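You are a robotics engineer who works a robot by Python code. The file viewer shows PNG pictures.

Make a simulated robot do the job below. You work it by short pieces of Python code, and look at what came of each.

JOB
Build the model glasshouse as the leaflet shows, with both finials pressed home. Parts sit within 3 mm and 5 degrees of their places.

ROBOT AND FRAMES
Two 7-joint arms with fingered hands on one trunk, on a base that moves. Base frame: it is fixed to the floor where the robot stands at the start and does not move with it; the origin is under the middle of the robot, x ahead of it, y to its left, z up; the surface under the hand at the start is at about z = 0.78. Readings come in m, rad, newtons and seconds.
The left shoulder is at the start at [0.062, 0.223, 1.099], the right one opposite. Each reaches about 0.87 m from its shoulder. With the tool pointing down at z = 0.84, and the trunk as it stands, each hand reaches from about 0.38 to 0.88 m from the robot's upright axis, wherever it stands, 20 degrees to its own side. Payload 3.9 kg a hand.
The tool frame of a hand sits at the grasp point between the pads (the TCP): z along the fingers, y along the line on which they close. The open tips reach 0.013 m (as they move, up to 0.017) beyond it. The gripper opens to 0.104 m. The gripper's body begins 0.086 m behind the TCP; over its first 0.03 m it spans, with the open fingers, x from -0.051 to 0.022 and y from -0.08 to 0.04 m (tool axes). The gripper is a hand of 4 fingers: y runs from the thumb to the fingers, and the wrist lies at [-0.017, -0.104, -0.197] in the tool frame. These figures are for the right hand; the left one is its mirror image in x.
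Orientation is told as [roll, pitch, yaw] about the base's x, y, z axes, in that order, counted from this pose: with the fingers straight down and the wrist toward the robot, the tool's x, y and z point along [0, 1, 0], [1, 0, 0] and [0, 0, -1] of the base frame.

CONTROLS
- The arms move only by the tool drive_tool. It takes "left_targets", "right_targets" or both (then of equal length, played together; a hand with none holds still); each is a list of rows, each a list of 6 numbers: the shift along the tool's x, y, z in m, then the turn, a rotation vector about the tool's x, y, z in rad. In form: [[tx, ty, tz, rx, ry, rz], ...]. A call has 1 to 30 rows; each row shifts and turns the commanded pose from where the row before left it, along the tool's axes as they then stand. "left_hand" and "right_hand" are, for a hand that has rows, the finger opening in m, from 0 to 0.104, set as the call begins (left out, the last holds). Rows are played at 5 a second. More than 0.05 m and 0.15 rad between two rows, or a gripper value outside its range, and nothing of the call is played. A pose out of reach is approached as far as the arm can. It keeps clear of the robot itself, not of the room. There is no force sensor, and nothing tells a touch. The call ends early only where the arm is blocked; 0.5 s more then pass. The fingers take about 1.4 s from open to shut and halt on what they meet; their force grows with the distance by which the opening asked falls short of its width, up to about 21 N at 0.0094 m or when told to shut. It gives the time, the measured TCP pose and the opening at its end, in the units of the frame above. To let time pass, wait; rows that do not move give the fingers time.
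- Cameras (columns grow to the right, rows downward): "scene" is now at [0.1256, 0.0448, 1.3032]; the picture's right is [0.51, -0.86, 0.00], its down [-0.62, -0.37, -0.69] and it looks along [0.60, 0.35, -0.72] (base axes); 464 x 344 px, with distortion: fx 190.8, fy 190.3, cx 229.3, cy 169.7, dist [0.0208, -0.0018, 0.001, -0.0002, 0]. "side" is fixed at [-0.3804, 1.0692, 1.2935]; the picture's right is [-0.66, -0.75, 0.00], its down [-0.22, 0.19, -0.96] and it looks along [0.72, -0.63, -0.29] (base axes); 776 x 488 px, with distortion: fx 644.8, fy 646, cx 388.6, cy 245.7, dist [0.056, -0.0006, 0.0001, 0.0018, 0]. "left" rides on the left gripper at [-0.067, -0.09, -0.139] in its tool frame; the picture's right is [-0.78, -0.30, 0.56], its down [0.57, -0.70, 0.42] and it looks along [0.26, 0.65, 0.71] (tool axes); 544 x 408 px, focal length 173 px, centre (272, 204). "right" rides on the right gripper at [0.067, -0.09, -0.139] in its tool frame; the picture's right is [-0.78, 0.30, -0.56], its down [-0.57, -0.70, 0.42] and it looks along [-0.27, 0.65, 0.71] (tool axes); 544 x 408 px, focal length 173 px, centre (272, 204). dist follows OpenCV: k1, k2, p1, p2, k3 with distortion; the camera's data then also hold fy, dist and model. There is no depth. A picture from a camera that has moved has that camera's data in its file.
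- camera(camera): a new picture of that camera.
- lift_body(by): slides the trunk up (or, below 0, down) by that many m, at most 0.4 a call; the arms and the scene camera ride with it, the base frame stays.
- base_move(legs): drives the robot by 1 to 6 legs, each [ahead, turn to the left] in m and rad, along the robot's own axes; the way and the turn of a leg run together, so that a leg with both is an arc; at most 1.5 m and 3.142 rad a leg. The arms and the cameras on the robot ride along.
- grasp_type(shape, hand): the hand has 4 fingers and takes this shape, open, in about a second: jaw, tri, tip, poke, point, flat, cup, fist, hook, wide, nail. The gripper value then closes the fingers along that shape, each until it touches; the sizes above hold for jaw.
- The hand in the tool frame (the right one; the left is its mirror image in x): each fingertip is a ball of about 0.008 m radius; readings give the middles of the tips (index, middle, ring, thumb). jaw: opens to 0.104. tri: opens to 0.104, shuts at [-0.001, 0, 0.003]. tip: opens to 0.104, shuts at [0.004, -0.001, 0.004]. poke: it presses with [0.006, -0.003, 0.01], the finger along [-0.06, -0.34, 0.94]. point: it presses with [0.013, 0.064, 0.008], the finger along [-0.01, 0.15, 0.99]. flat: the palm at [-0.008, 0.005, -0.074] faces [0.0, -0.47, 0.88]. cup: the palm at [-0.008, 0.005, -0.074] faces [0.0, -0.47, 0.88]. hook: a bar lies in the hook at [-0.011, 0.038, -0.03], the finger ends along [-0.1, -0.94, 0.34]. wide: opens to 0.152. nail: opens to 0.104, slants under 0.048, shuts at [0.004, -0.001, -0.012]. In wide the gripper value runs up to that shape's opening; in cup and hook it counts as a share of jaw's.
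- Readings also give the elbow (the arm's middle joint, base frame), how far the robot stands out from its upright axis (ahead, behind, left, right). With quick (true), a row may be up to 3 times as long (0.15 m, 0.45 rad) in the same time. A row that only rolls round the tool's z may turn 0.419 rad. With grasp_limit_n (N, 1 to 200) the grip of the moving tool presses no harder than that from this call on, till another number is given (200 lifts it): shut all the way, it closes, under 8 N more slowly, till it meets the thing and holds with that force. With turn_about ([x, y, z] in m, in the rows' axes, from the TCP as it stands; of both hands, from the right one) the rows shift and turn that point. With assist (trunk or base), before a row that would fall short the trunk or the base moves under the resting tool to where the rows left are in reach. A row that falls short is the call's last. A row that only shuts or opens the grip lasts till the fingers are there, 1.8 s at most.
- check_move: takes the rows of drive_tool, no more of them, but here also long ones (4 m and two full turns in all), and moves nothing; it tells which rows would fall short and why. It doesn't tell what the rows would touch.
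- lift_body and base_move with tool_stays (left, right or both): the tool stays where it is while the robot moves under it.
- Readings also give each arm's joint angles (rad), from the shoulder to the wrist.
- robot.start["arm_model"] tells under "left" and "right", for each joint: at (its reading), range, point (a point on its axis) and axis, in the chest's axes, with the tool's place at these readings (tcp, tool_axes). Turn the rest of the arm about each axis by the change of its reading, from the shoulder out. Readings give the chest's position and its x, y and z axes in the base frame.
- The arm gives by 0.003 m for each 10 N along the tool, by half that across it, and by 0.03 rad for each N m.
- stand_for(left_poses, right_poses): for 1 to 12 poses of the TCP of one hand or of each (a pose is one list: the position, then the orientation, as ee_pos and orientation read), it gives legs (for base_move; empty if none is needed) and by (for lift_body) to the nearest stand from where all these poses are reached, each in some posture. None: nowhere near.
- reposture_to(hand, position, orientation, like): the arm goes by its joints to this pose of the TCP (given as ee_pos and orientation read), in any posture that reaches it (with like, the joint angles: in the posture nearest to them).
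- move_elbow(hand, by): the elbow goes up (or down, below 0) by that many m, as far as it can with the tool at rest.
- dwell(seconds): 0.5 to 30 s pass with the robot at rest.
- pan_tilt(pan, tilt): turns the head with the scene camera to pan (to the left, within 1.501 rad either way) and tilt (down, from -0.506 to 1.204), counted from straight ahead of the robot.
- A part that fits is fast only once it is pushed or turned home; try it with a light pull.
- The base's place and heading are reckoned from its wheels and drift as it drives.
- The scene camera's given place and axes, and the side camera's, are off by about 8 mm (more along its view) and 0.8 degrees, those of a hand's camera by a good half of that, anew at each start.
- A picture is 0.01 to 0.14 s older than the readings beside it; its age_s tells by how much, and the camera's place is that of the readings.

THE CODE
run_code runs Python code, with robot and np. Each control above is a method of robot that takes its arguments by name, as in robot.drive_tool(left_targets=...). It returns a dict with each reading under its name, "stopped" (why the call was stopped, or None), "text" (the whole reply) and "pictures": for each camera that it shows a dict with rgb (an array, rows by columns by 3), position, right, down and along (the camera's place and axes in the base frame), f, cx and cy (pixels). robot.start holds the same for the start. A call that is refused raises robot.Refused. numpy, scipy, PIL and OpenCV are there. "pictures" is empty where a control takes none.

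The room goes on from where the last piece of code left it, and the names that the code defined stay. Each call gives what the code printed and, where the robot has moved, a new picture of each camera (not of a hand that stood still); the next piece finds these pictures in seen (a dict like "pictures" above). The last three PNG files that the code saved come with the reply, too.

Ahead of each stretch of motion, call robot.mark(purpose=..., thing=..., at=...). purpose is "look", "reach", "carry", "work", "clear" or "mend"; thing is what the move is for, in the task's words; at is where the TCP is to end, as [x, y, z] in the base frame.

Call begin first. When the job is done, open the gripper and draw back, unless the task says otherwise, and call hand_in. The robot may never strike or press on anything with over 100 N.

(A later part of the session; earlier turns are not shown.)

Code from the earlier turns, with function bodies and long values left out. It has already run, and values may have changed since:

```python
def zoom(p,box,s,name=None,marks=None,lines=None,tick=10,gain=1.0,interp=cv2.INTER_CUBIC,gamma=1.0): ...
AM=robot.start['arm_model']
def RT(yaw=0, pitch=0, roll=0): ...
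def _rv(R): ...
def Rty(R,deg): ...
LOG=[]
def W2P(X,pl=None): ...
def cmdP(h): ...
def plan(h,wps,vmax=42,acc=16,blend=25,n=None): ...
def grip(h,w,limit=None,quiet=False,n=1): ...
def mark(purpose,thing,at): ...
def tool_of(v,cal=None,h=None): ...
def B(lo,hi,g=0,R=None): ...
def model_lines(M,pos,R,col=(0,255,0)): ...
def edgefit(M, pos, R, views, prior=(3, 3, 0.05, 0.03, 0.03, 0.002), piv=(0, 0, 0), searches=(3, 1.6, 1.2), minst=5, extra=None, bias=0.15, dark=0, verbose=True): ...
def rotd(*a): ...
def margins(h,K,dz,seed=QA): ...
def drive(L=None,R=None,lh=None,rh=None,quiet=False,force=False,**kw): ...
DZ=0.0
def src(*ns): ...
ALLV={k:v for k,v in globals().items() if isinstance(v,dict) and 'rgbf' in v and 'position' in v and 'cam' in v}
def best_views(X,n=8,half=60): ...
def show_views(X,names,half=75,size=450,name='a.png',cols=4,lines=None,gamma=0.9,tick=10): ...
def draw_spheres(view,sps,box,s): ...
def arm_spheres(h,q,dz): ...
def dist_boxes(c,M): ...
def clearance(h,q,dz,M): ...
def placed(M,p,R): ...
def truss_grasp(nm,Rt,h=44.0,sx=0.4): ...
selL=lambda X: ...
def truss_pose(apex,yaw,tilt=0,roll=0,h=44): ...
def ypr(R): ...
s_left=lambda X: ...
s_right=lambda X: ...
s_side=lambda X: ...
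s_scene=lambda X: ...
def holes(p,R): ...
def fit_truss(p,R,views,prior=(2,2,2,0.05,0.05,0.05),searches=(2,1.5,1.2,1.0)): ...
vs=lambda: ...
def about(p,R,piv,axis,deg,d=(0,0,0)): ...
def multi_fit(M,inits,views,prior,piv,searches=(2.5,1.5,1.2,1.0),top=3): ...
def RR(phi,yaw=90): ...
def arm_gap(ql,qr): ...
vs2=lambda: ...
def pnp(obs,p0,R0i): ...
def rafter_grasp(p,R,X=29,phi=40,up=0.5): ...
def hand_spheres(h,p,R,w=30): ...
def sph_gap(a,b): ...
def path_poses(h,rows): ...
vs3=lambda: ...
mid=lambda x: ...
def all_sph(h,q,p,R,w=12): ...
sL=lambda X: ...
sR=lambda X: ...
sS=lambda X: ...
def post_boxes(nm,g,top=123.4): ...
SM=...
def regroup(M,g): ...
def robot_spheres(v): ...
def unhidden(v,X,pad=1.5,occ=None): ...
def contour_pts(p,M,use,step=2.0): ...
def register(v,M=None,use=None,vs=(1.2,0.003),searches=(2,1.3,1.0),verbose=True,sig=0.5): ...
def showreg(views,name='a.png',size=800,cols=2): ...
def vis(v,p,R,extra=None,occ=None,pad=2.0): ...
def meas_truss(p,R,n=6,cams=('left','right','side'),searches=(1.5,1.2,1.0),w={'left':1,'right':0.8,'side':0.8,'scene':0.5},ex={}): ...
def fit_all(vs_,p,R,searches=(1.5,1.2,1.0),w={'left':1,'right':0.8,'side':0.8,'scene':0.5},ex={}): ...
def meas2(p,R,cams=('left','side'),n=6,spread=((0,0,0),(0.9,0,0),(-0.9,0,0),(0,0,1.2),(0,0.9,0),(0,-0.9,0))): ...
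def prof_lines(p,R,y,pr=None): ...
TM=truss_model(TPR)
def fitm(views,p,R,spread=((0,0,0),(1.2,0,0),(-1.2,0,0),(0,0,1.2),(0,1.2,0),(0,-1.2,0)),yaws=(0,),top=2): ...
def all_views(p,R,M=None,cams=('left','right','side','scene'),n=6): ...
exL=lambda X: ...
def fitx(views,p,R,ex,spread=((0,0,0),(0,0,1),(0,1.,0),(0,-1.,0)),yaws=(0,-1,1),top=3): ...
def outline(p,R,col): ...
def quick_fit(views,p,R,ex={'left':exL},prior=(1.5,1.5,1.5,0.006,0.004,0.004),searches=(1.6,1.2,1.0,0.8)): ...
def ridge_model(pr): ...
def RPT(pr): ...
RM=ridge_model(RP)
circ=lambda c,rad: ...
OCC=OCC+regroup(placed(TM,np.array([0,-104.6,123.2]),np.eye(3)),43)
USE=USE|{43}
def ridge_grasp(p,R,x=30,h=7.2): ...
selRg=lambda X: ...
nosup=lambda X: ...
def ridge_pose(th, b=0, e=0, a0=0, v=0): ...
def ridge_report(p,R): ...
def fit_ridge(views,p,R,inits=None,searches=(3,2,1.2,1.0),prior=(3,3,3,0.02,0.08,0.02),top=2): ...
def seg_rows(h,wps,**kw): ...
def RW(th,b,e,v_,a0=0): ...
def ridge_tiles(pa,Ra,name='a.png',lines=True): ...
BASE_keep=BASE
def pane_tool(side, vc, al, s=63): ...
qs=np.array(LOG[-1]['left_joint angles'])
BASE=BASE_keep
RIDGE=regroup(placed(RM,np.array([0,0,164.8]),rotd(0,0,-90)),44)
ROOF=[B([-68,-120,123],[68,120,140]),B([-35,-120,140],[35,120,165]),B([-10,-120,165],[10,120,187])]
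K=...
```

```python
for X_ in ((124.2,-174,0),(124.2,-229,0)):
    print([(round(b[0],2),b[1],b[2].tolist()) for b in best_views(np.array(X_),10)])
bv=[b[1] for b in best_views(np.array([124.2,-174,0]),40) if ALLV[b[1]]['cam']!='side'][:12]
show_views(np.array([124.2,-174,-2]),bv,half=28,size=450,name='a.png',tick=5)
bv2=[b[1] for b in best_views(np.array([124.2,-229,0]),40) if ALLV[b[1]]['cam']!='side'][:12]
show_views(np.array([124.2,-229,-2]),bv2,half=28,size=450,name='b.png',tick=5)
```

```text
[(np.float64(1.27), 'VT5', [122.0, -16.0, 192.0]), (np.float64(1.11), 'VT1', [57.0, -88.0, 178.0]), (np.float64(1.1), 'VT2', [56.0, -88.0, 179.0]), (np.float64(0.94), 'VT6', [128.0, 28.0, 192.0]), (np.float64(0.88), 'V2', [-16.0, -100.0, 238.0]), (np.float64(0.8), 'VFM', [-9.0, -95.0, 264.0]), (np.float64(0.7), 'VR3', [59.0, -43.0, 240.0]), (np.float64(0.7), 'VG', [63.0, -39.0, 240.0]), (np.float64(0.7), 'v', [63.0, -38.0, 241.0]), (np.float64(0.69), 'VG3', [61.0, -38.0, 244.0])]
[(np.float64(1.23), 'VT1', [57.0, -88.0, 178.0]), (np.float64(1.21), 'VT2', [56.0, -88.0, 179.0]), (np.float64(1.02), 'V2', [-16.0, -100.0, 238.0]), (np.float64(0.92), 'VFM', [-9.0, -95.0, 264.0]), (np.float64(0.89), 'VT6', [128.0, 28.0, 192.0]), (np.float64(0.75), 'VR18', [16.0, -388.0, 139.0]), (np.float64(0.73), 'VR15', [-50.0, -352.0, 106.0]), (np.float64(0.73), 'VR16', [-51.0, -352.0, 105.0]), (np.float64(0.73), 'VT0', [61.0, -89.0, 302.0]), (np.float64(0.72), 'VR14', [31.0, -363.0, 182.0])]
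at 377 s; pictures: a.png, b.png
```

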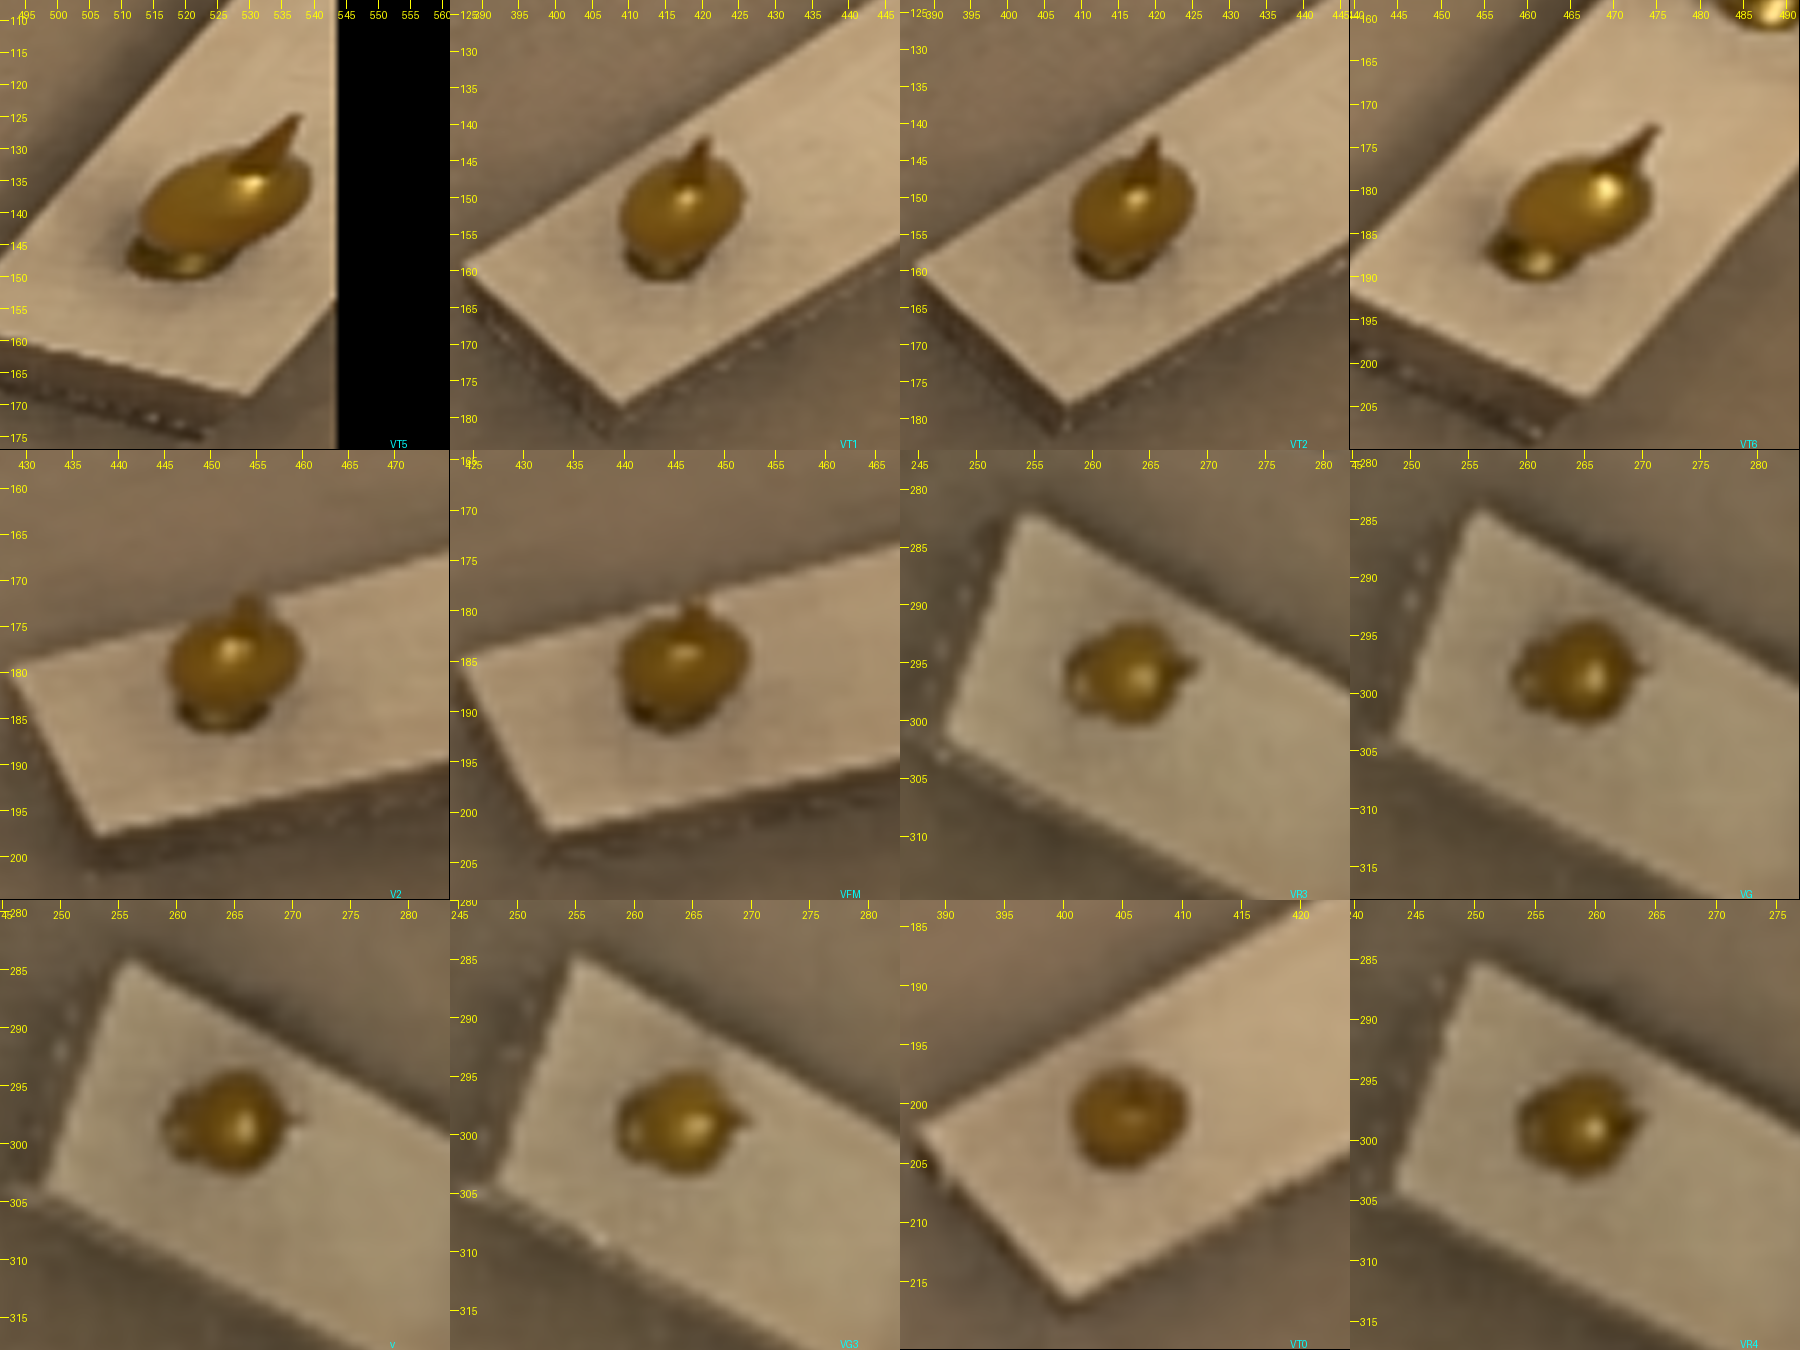

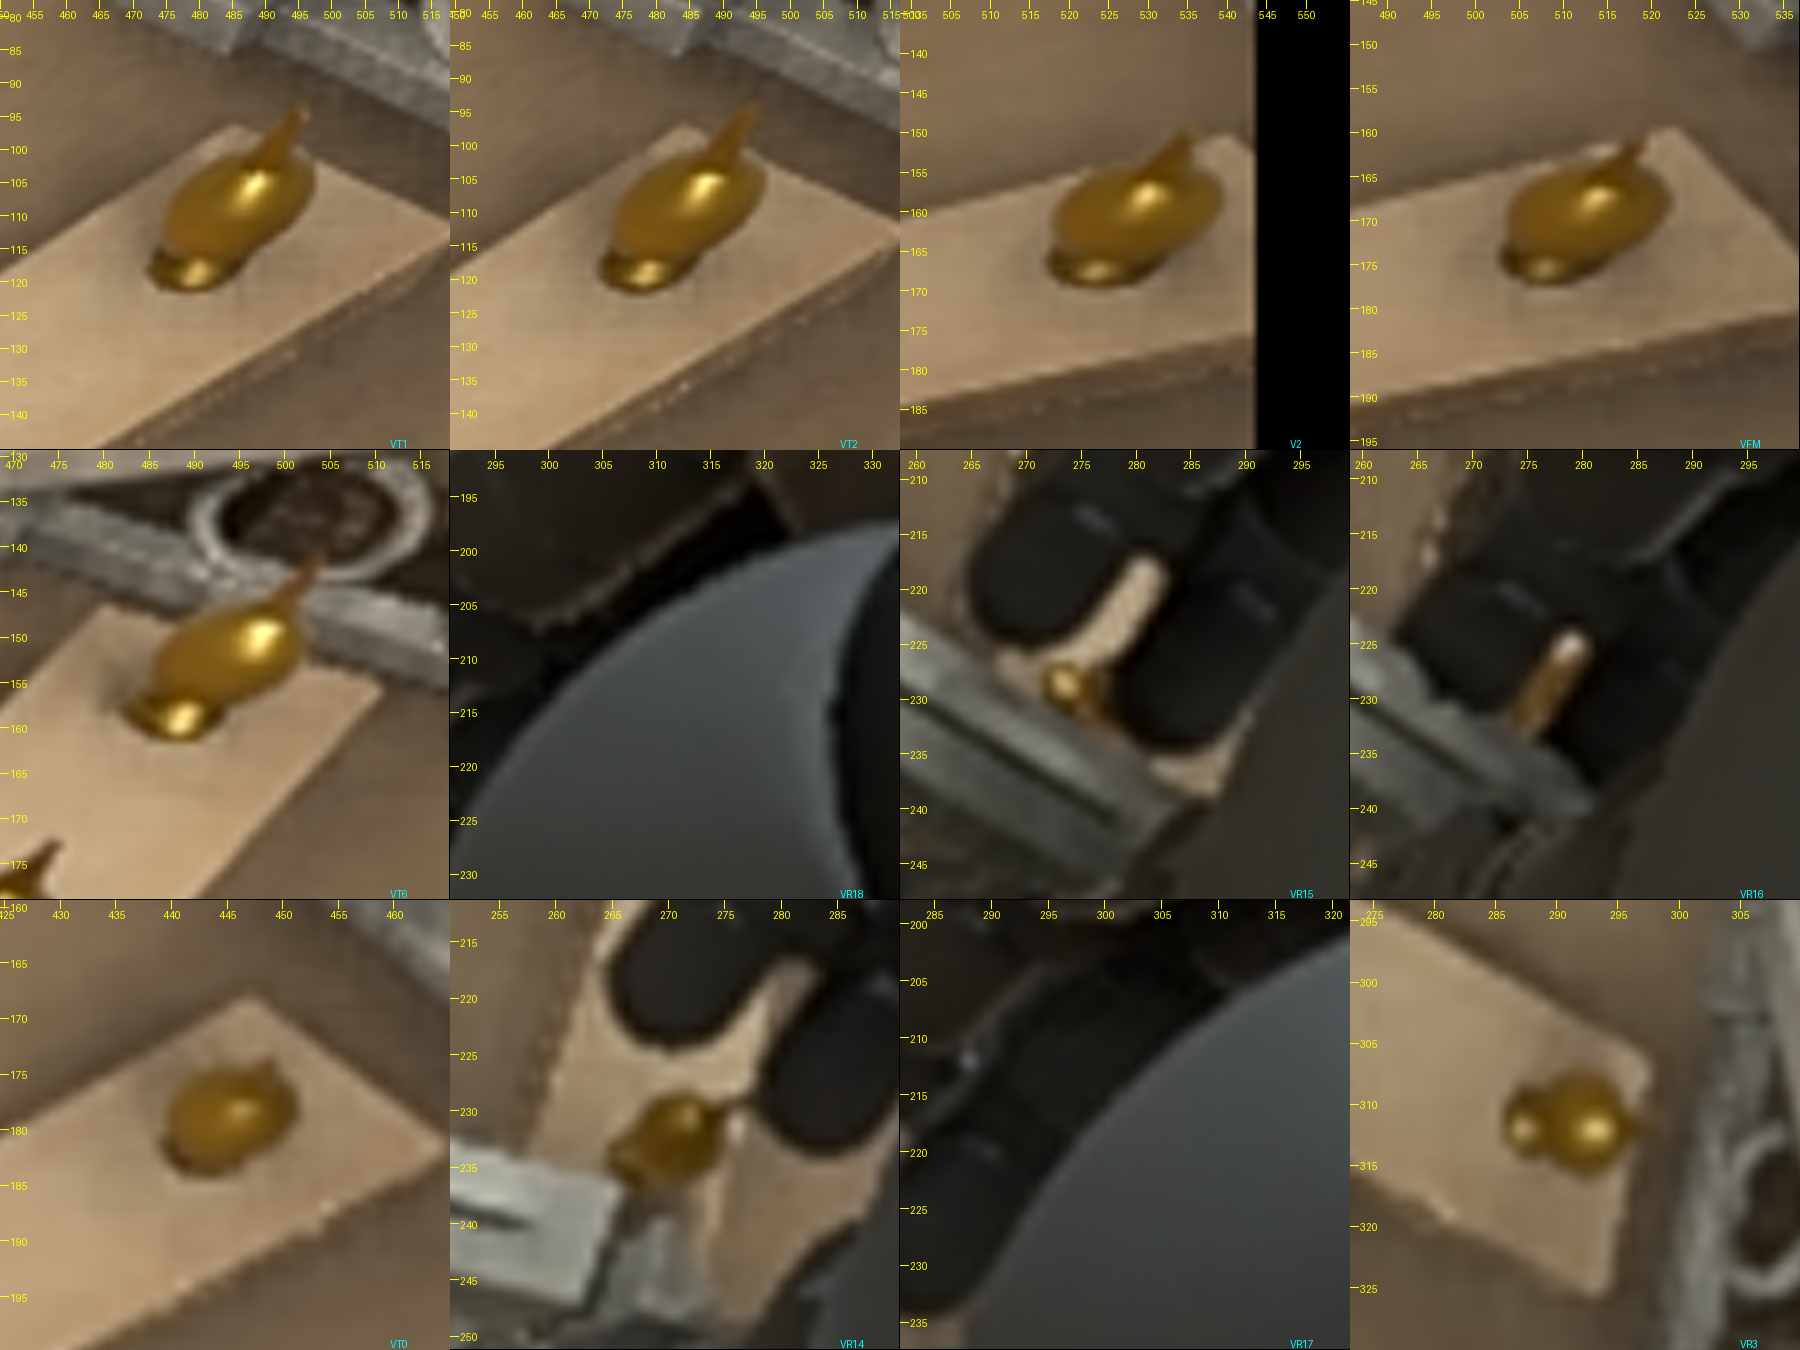

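```python
qr=np.array(LOG[-1]['right_joint angles'])
TAU=21
for yaw in (45,60,75):
    K={'wait':((120,-215,130),RT(yaw)),'f1':((124,-174,4),RT(yaw)),'f2':((124,-229,4),RT(yaw)),'sR':((0,-105,200),RT(yaw)),'sL':((0,105,200),RT(yaw))}
    m,Qr=margins('right',K,DZ,qr); print(yaw,np.round(m,2))
    for k,q in zip(K,Qr): print('   ',k,np.round(q,2),clearance('right',q,DZ,ROOF+SM))
    KL={}
    for sd_ in (-1,1):
        for vc in (52.4,-52.3):
            for pit in (15,0):
                KL[(sd_,vc,pit)]=((sd_*(45 if pit else 15),vc-22,197),Rty(RT(0,-sd_*pit),TAU))
    ml,Ql=margins('left',KL,DZ,qs)
    print('   left',np.round(ml,2),[round(arm_gap(q,Qr[0])[0]) for q in Ql])
```

```text
45 [0.98 1.14 1.14 0.5  0.8 ]
    wait [ 1.3   0.96 -1.24  1.53  1.52 -0.85  0.06] {'upper': 398, 'fore': 165, 'j6': 161, 'wrist': 147, 'cam': 119}
    f1 [ 1.18  0.74 -1.36  1.35  1.35 -0.66  0.1 ] {'upper': 337, 'fore': 70, 'j6': 66, 'wrist': 70, 'cam': 46}
    f2 [ 1.15  0.84 -1.33  1.38  1.46 -0.66 -0.04] {'upper': 368, 'fore': 121, 'j6': 116, 'wrist': 123, 'cam': 101}
    sR [ 1.42  1.02 -1.25  2.01  1.29 -0.98  0.61] {'upper': 414, 'fore': 190, 'j6': 189, 'wrist': 117, 'cam': 169}
    sL [ 1.69  0.4  -1.4   1.52  1.26 -0.97  0.83] {'upper': 284, 'fore': 178, 'j6': 177, 'wrist': 114, 'cam': 169}
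   left [0.36 0.29 0.55 0.48 0.4  0.41 0.5  0.58] [137, 133, 76, 71, 112, 117, 36, 45]
60 [1.04 1.07 1.16 0.58 0.8 ]
    wait [ 1.28  0.89 -1.14  1.39  1.73 -0.97 -0.38] {'upper': 382, 'fore': 185, 'j6': 182, 'wrist': 156, 'cam': 144}
    f1 [ 1.16  0.67 -1.23  1.2   1.64 -0.79 -0.44] {'upper': 318, 'fore': 87, 'j6': 82, 'wrist': 79, 'cam': 77}
    f2 [ 1.11  0.76 -1.17  1.21  1.69 -0.83 -0.55] {'upper': 346, 'fore': 138, 'j6': 134, 'wrist': 131, 'cam': 132}
    sR [ 1.42  1.01 -1.22  1.93  1.54 -0.93  0.21] {'upper': 413, 'fore': 194, 'j6': 190, 'wrist': 117, 'cam': 167}
    sL [ 1.66  0.4  -1.35  1.46  1.43 -0.91  0.43] {'upper': 281, 'fore': 179, 'j6': 174, 'wrist': 113, 'cam': 164}
   left [0.36 0.29 0.55 0.48 0.4  0.41 0.5  0.58] [165, 163, 96, 91, 143, 147, 60, 67]
75 [0.85 0.93 0.95 0.69 0.77]
    wait [ 1.28  0.79 -1.04  1.19  1.85 -1.15 -0.76] {'upper': 356, 'fore': 204, 'j6': 202, 'wrist': 163, 'cam': 168}
    f1 [ 1.16  0.55 -1.08  0.97  1.76 -1.01 -0.88] {'upper': 285, 'fore': 108, 'j6': 104, 'wrist': 86, 'cam': 104}
    f2 [ 1.12  0.64 -1.03  0.98  1.79 -1.06 -0.97] {'upper': 311, 'fore': 156, 'j6': 152, 'wrist': 136, 'cam': 159}
    sR [ 1.4   0.96 -1.15  1.82  1.77 -1.   -0.2 ] {'upper': 403, 'fore': 200, 'j6': 191, 'wrist': 118, 'cam': 166}
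    sL [ 1.63  0.36 -1.27  1.35  1.65 -0.94 -0.  ] {'upper': 271, 'fore': 184, 'j6': 171, 'wrist': 113, 'cam': 156}
   left [0.36 0.29 0.55 0.48 0.4  0.41 0.5  0.58] [196, 194, 112, 116, 174, 179, 90, 96]
at 377 s; pictures: none, as the robot has not moved
```

```python
pc,Rc=cmdP('right')
wps=[(pc+[0,0,34],Rc,14),((62,-135,222),RT(35),40),((120,-225,135),RT(65),40)]
rows=plan('right',wps,blend=[12,40]); print(len(rows))
gaps=[min(dist_boxes(c,RIDGE+OCC)-r_ for c,r_ in hand_spheres('right',p_,R_,22)) for p_,R_ in path_poses('right',rows)]
print(np.round(gaps))
assert min(gaps[3:])>8
mark('clear','ridge',wps[-1][0])
grip('right',22,quiet=True)
drive(R=rows)
pa,Ra=ridge_pose(0,0,-9.9)
V,Vr,S,C=all_views(pa,Ra,RM)
vw=[(v,vis(v,pa,Ra,None),{'left':1,'right':1,'side':0.8,'scene':0.5}[v['cam']]) for v in (V,Vr,S,C)]
pf,Rf=edgefit(RM,pa,Ra,vw,prior=(3,3,3,0.02,0.08,0.02),piv=(0,0,7),searches=(2,1.2,1.0)); ridge_report(pf,Rf)
ridge_tiles(pf,Rf,'a.png')
```

```text
14
[10. 13. 17. 16. 16. 21. 29. 44. 60. 56. 64. 75. 84. 87.]
t 381.3 stopped None chest z 1.1594
  left cmd [100. 236. 178.] read-cmd [ 0.5 -0.2 -3.3] mrad [0. 1. 0.] grip 0.0094 q [ 0.99  1.18 -0.7   1.32  1.79 -1.24 -0.64]
  right cmd [ 120. -225.  135.] read-cmd [0.4 0.3 0.6] mrad [ 2.  4. -2.] grip 0.0222 q [ 1.3   0.88 -1.15  1.31  1.84 -1.01 -0.55]
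left tool [100.44 236.67 175.47] off [ 0.44  0.67 -2.53] [-1.   0.9  1.3]
right tool [ 121.89 -224.8   134.2 ] off [ 1.89  0.2  -0.8 ] [ 2.6  2.8 -2.4]
fit [  0.36  -0.83 164.56] rot deg [  0.55  -0.58 -89.87] sd [0.02 0.22 0.07] [0.08 0.24 0.02] [('left', 149, 0.12, 0.11), ('right', 93, 0.36, -0.02), ('side', 55, 0.23, -0.2), ('scene', 94, 0.27, -0.08)]
  ridge centre [  0.36  -0.83 164.56] roll -0.7 (b,e) at L,M,R [(-0.01, -10.18), (0.23, -10.15), (0.47, -10.11)]
at 381 s; pictures: scene, right, side, a.png
```

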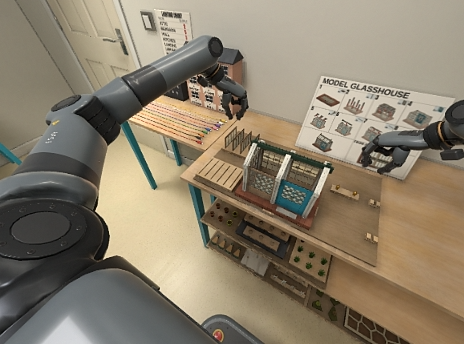

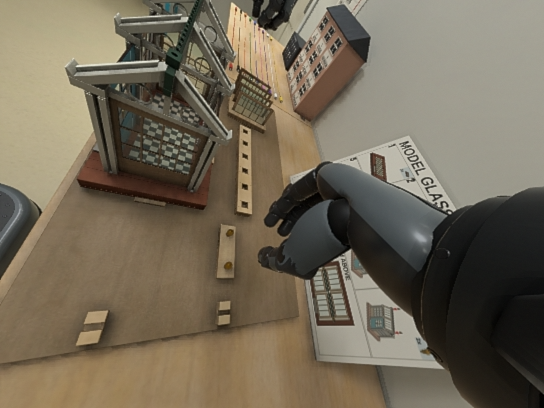

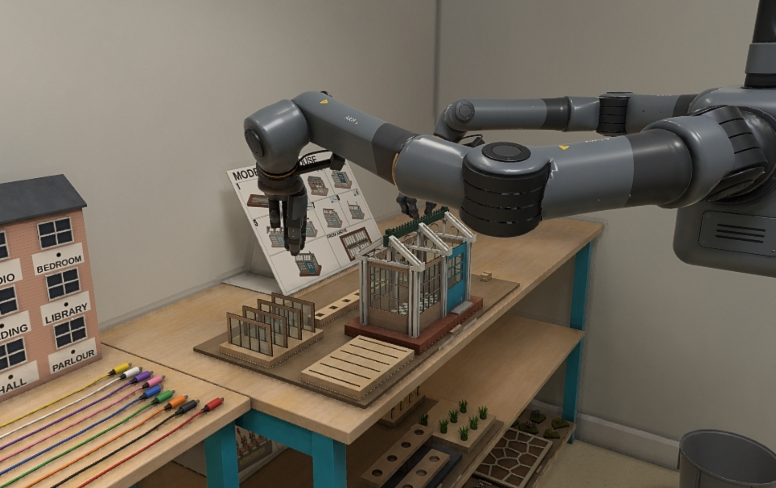

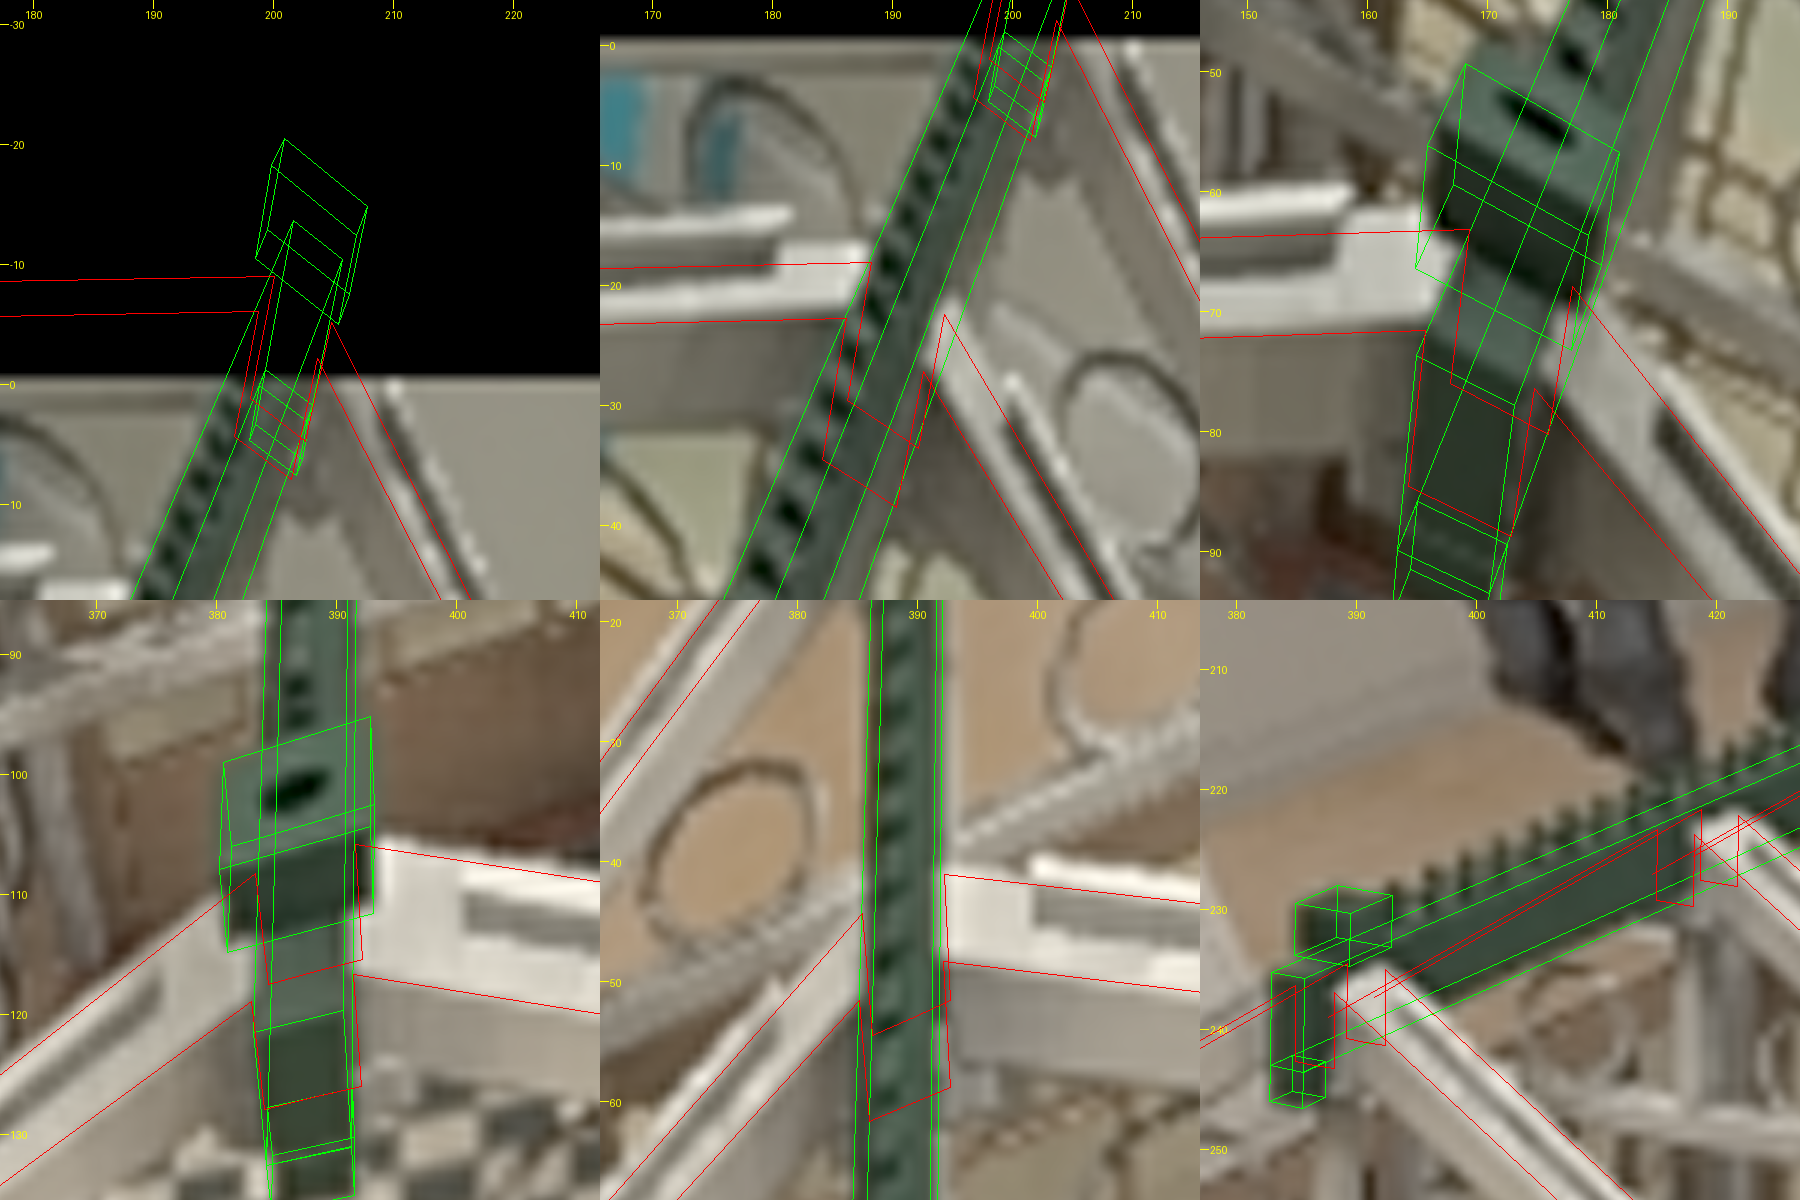

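```python
RIDGE=regroup(placed(RM,np.array([0.1,0,164.6]),rotd(0,0,-90)),44)
OCC=[b for b in OCC if b[3]!=44]+RIDGE; USE=USE|{44}
ALLV['VG6']=V; ALLV['VW']=Vr; ALLV['SG6']=S; ALLV['CG6']=C
for v in (V,Vr,S,C): register(v,vs={'left':(1.2,0.003),'right':(1.5,0.004),'side':(0.5,0.001),'scene':(1.5,0.003)}[v['cam']],searches=(3,2,1.3,1.0))
print(tool_of(Vr)[0],tool_of(V)[0])
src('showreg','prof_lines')
for b in TM: print(np.round(b[0],2),np.round(b[1],2),None if b[2] is None else np.round(np.degrees(_rv(b[2])),1),b[3])
Lm=model_lines([b for b in OCC],np.zeros(3),np.eye(3))
zoom(Vr,(55,0,245,150),9,'a.png',gamma=0.8,lines=Lm)
zoom(Vr,(55,0,245,150),9,'b.png',gamma=0.8)
zoom(V,(320,0,495,170),9,'c.png',gamma=0.8)
```

```text
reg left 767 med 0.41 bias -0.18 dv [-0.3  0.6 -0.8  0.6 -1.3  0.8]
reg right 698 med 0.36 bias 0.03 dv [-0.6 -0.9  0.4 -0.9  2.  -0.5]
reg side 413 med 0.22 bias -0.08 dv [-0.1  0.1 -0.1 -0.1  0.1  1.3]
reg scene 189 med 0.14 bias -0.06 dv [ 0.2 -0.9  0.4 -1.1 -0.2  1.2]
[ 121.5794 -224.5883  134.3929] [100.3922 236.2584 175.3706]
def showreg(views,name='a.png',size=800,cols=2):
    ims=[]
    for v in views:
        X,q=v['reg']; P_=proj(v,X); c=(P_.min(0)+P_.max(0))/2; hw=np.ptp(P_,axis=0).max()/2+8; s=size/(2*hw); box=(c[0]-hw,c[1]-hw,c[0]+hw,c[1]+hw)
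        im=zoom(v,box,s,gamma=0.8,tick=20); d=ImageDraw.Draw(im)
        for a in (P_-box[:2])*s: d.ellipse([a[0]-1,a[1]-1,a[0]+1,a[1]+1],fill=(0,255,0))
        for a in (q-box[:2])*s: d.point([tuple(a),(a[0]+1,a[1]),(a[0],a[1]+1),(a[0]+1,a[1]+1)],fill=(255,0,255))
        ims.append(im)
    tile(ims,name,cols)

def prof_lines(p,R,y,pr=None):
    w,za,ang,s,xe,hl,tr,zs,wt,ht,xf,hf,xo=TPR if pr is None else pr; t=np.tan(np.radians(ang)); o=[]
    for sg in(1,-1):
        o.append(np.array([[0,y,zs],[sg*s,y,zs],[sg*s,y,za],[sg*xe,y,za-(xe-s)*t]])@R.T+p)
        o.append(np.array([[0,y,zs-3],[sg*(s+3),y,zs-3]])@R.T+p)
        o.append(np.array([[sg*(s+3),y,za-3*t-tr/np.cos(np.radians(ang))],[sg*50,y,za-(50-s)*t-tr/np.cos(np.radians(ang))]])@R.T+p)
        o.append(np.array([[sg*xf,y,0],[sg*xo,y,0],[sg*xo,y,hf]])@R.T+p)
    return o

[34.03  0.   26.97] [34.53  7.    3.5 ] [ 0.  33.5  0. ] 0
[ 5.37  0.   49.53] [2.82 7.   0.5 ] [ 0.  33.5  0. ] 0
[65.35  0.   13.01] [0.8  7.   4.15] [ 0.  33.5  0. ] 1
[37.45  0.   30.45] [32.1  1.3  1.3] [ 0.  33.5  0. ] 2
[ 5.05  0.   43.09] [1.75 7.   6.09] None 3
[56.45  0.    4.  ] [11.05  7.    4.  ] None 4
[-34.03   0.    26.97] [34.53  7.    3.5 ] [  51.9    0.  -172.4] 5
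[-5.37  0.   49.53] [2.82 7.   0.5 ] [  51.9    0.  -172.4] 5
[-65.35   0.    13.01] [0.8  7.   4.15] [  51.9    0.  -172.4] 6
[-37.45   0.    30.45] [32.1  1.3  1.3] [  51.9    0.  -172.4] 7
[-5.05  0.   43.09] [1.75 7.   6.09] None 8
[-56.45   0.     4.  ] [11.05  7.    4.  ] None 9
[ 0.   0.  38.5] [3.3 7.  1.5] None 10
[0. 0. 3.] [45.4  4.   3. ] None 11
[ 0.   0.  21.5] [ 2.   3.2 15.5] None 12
at 381 s; pictures: a.png, b.png, c.png
```

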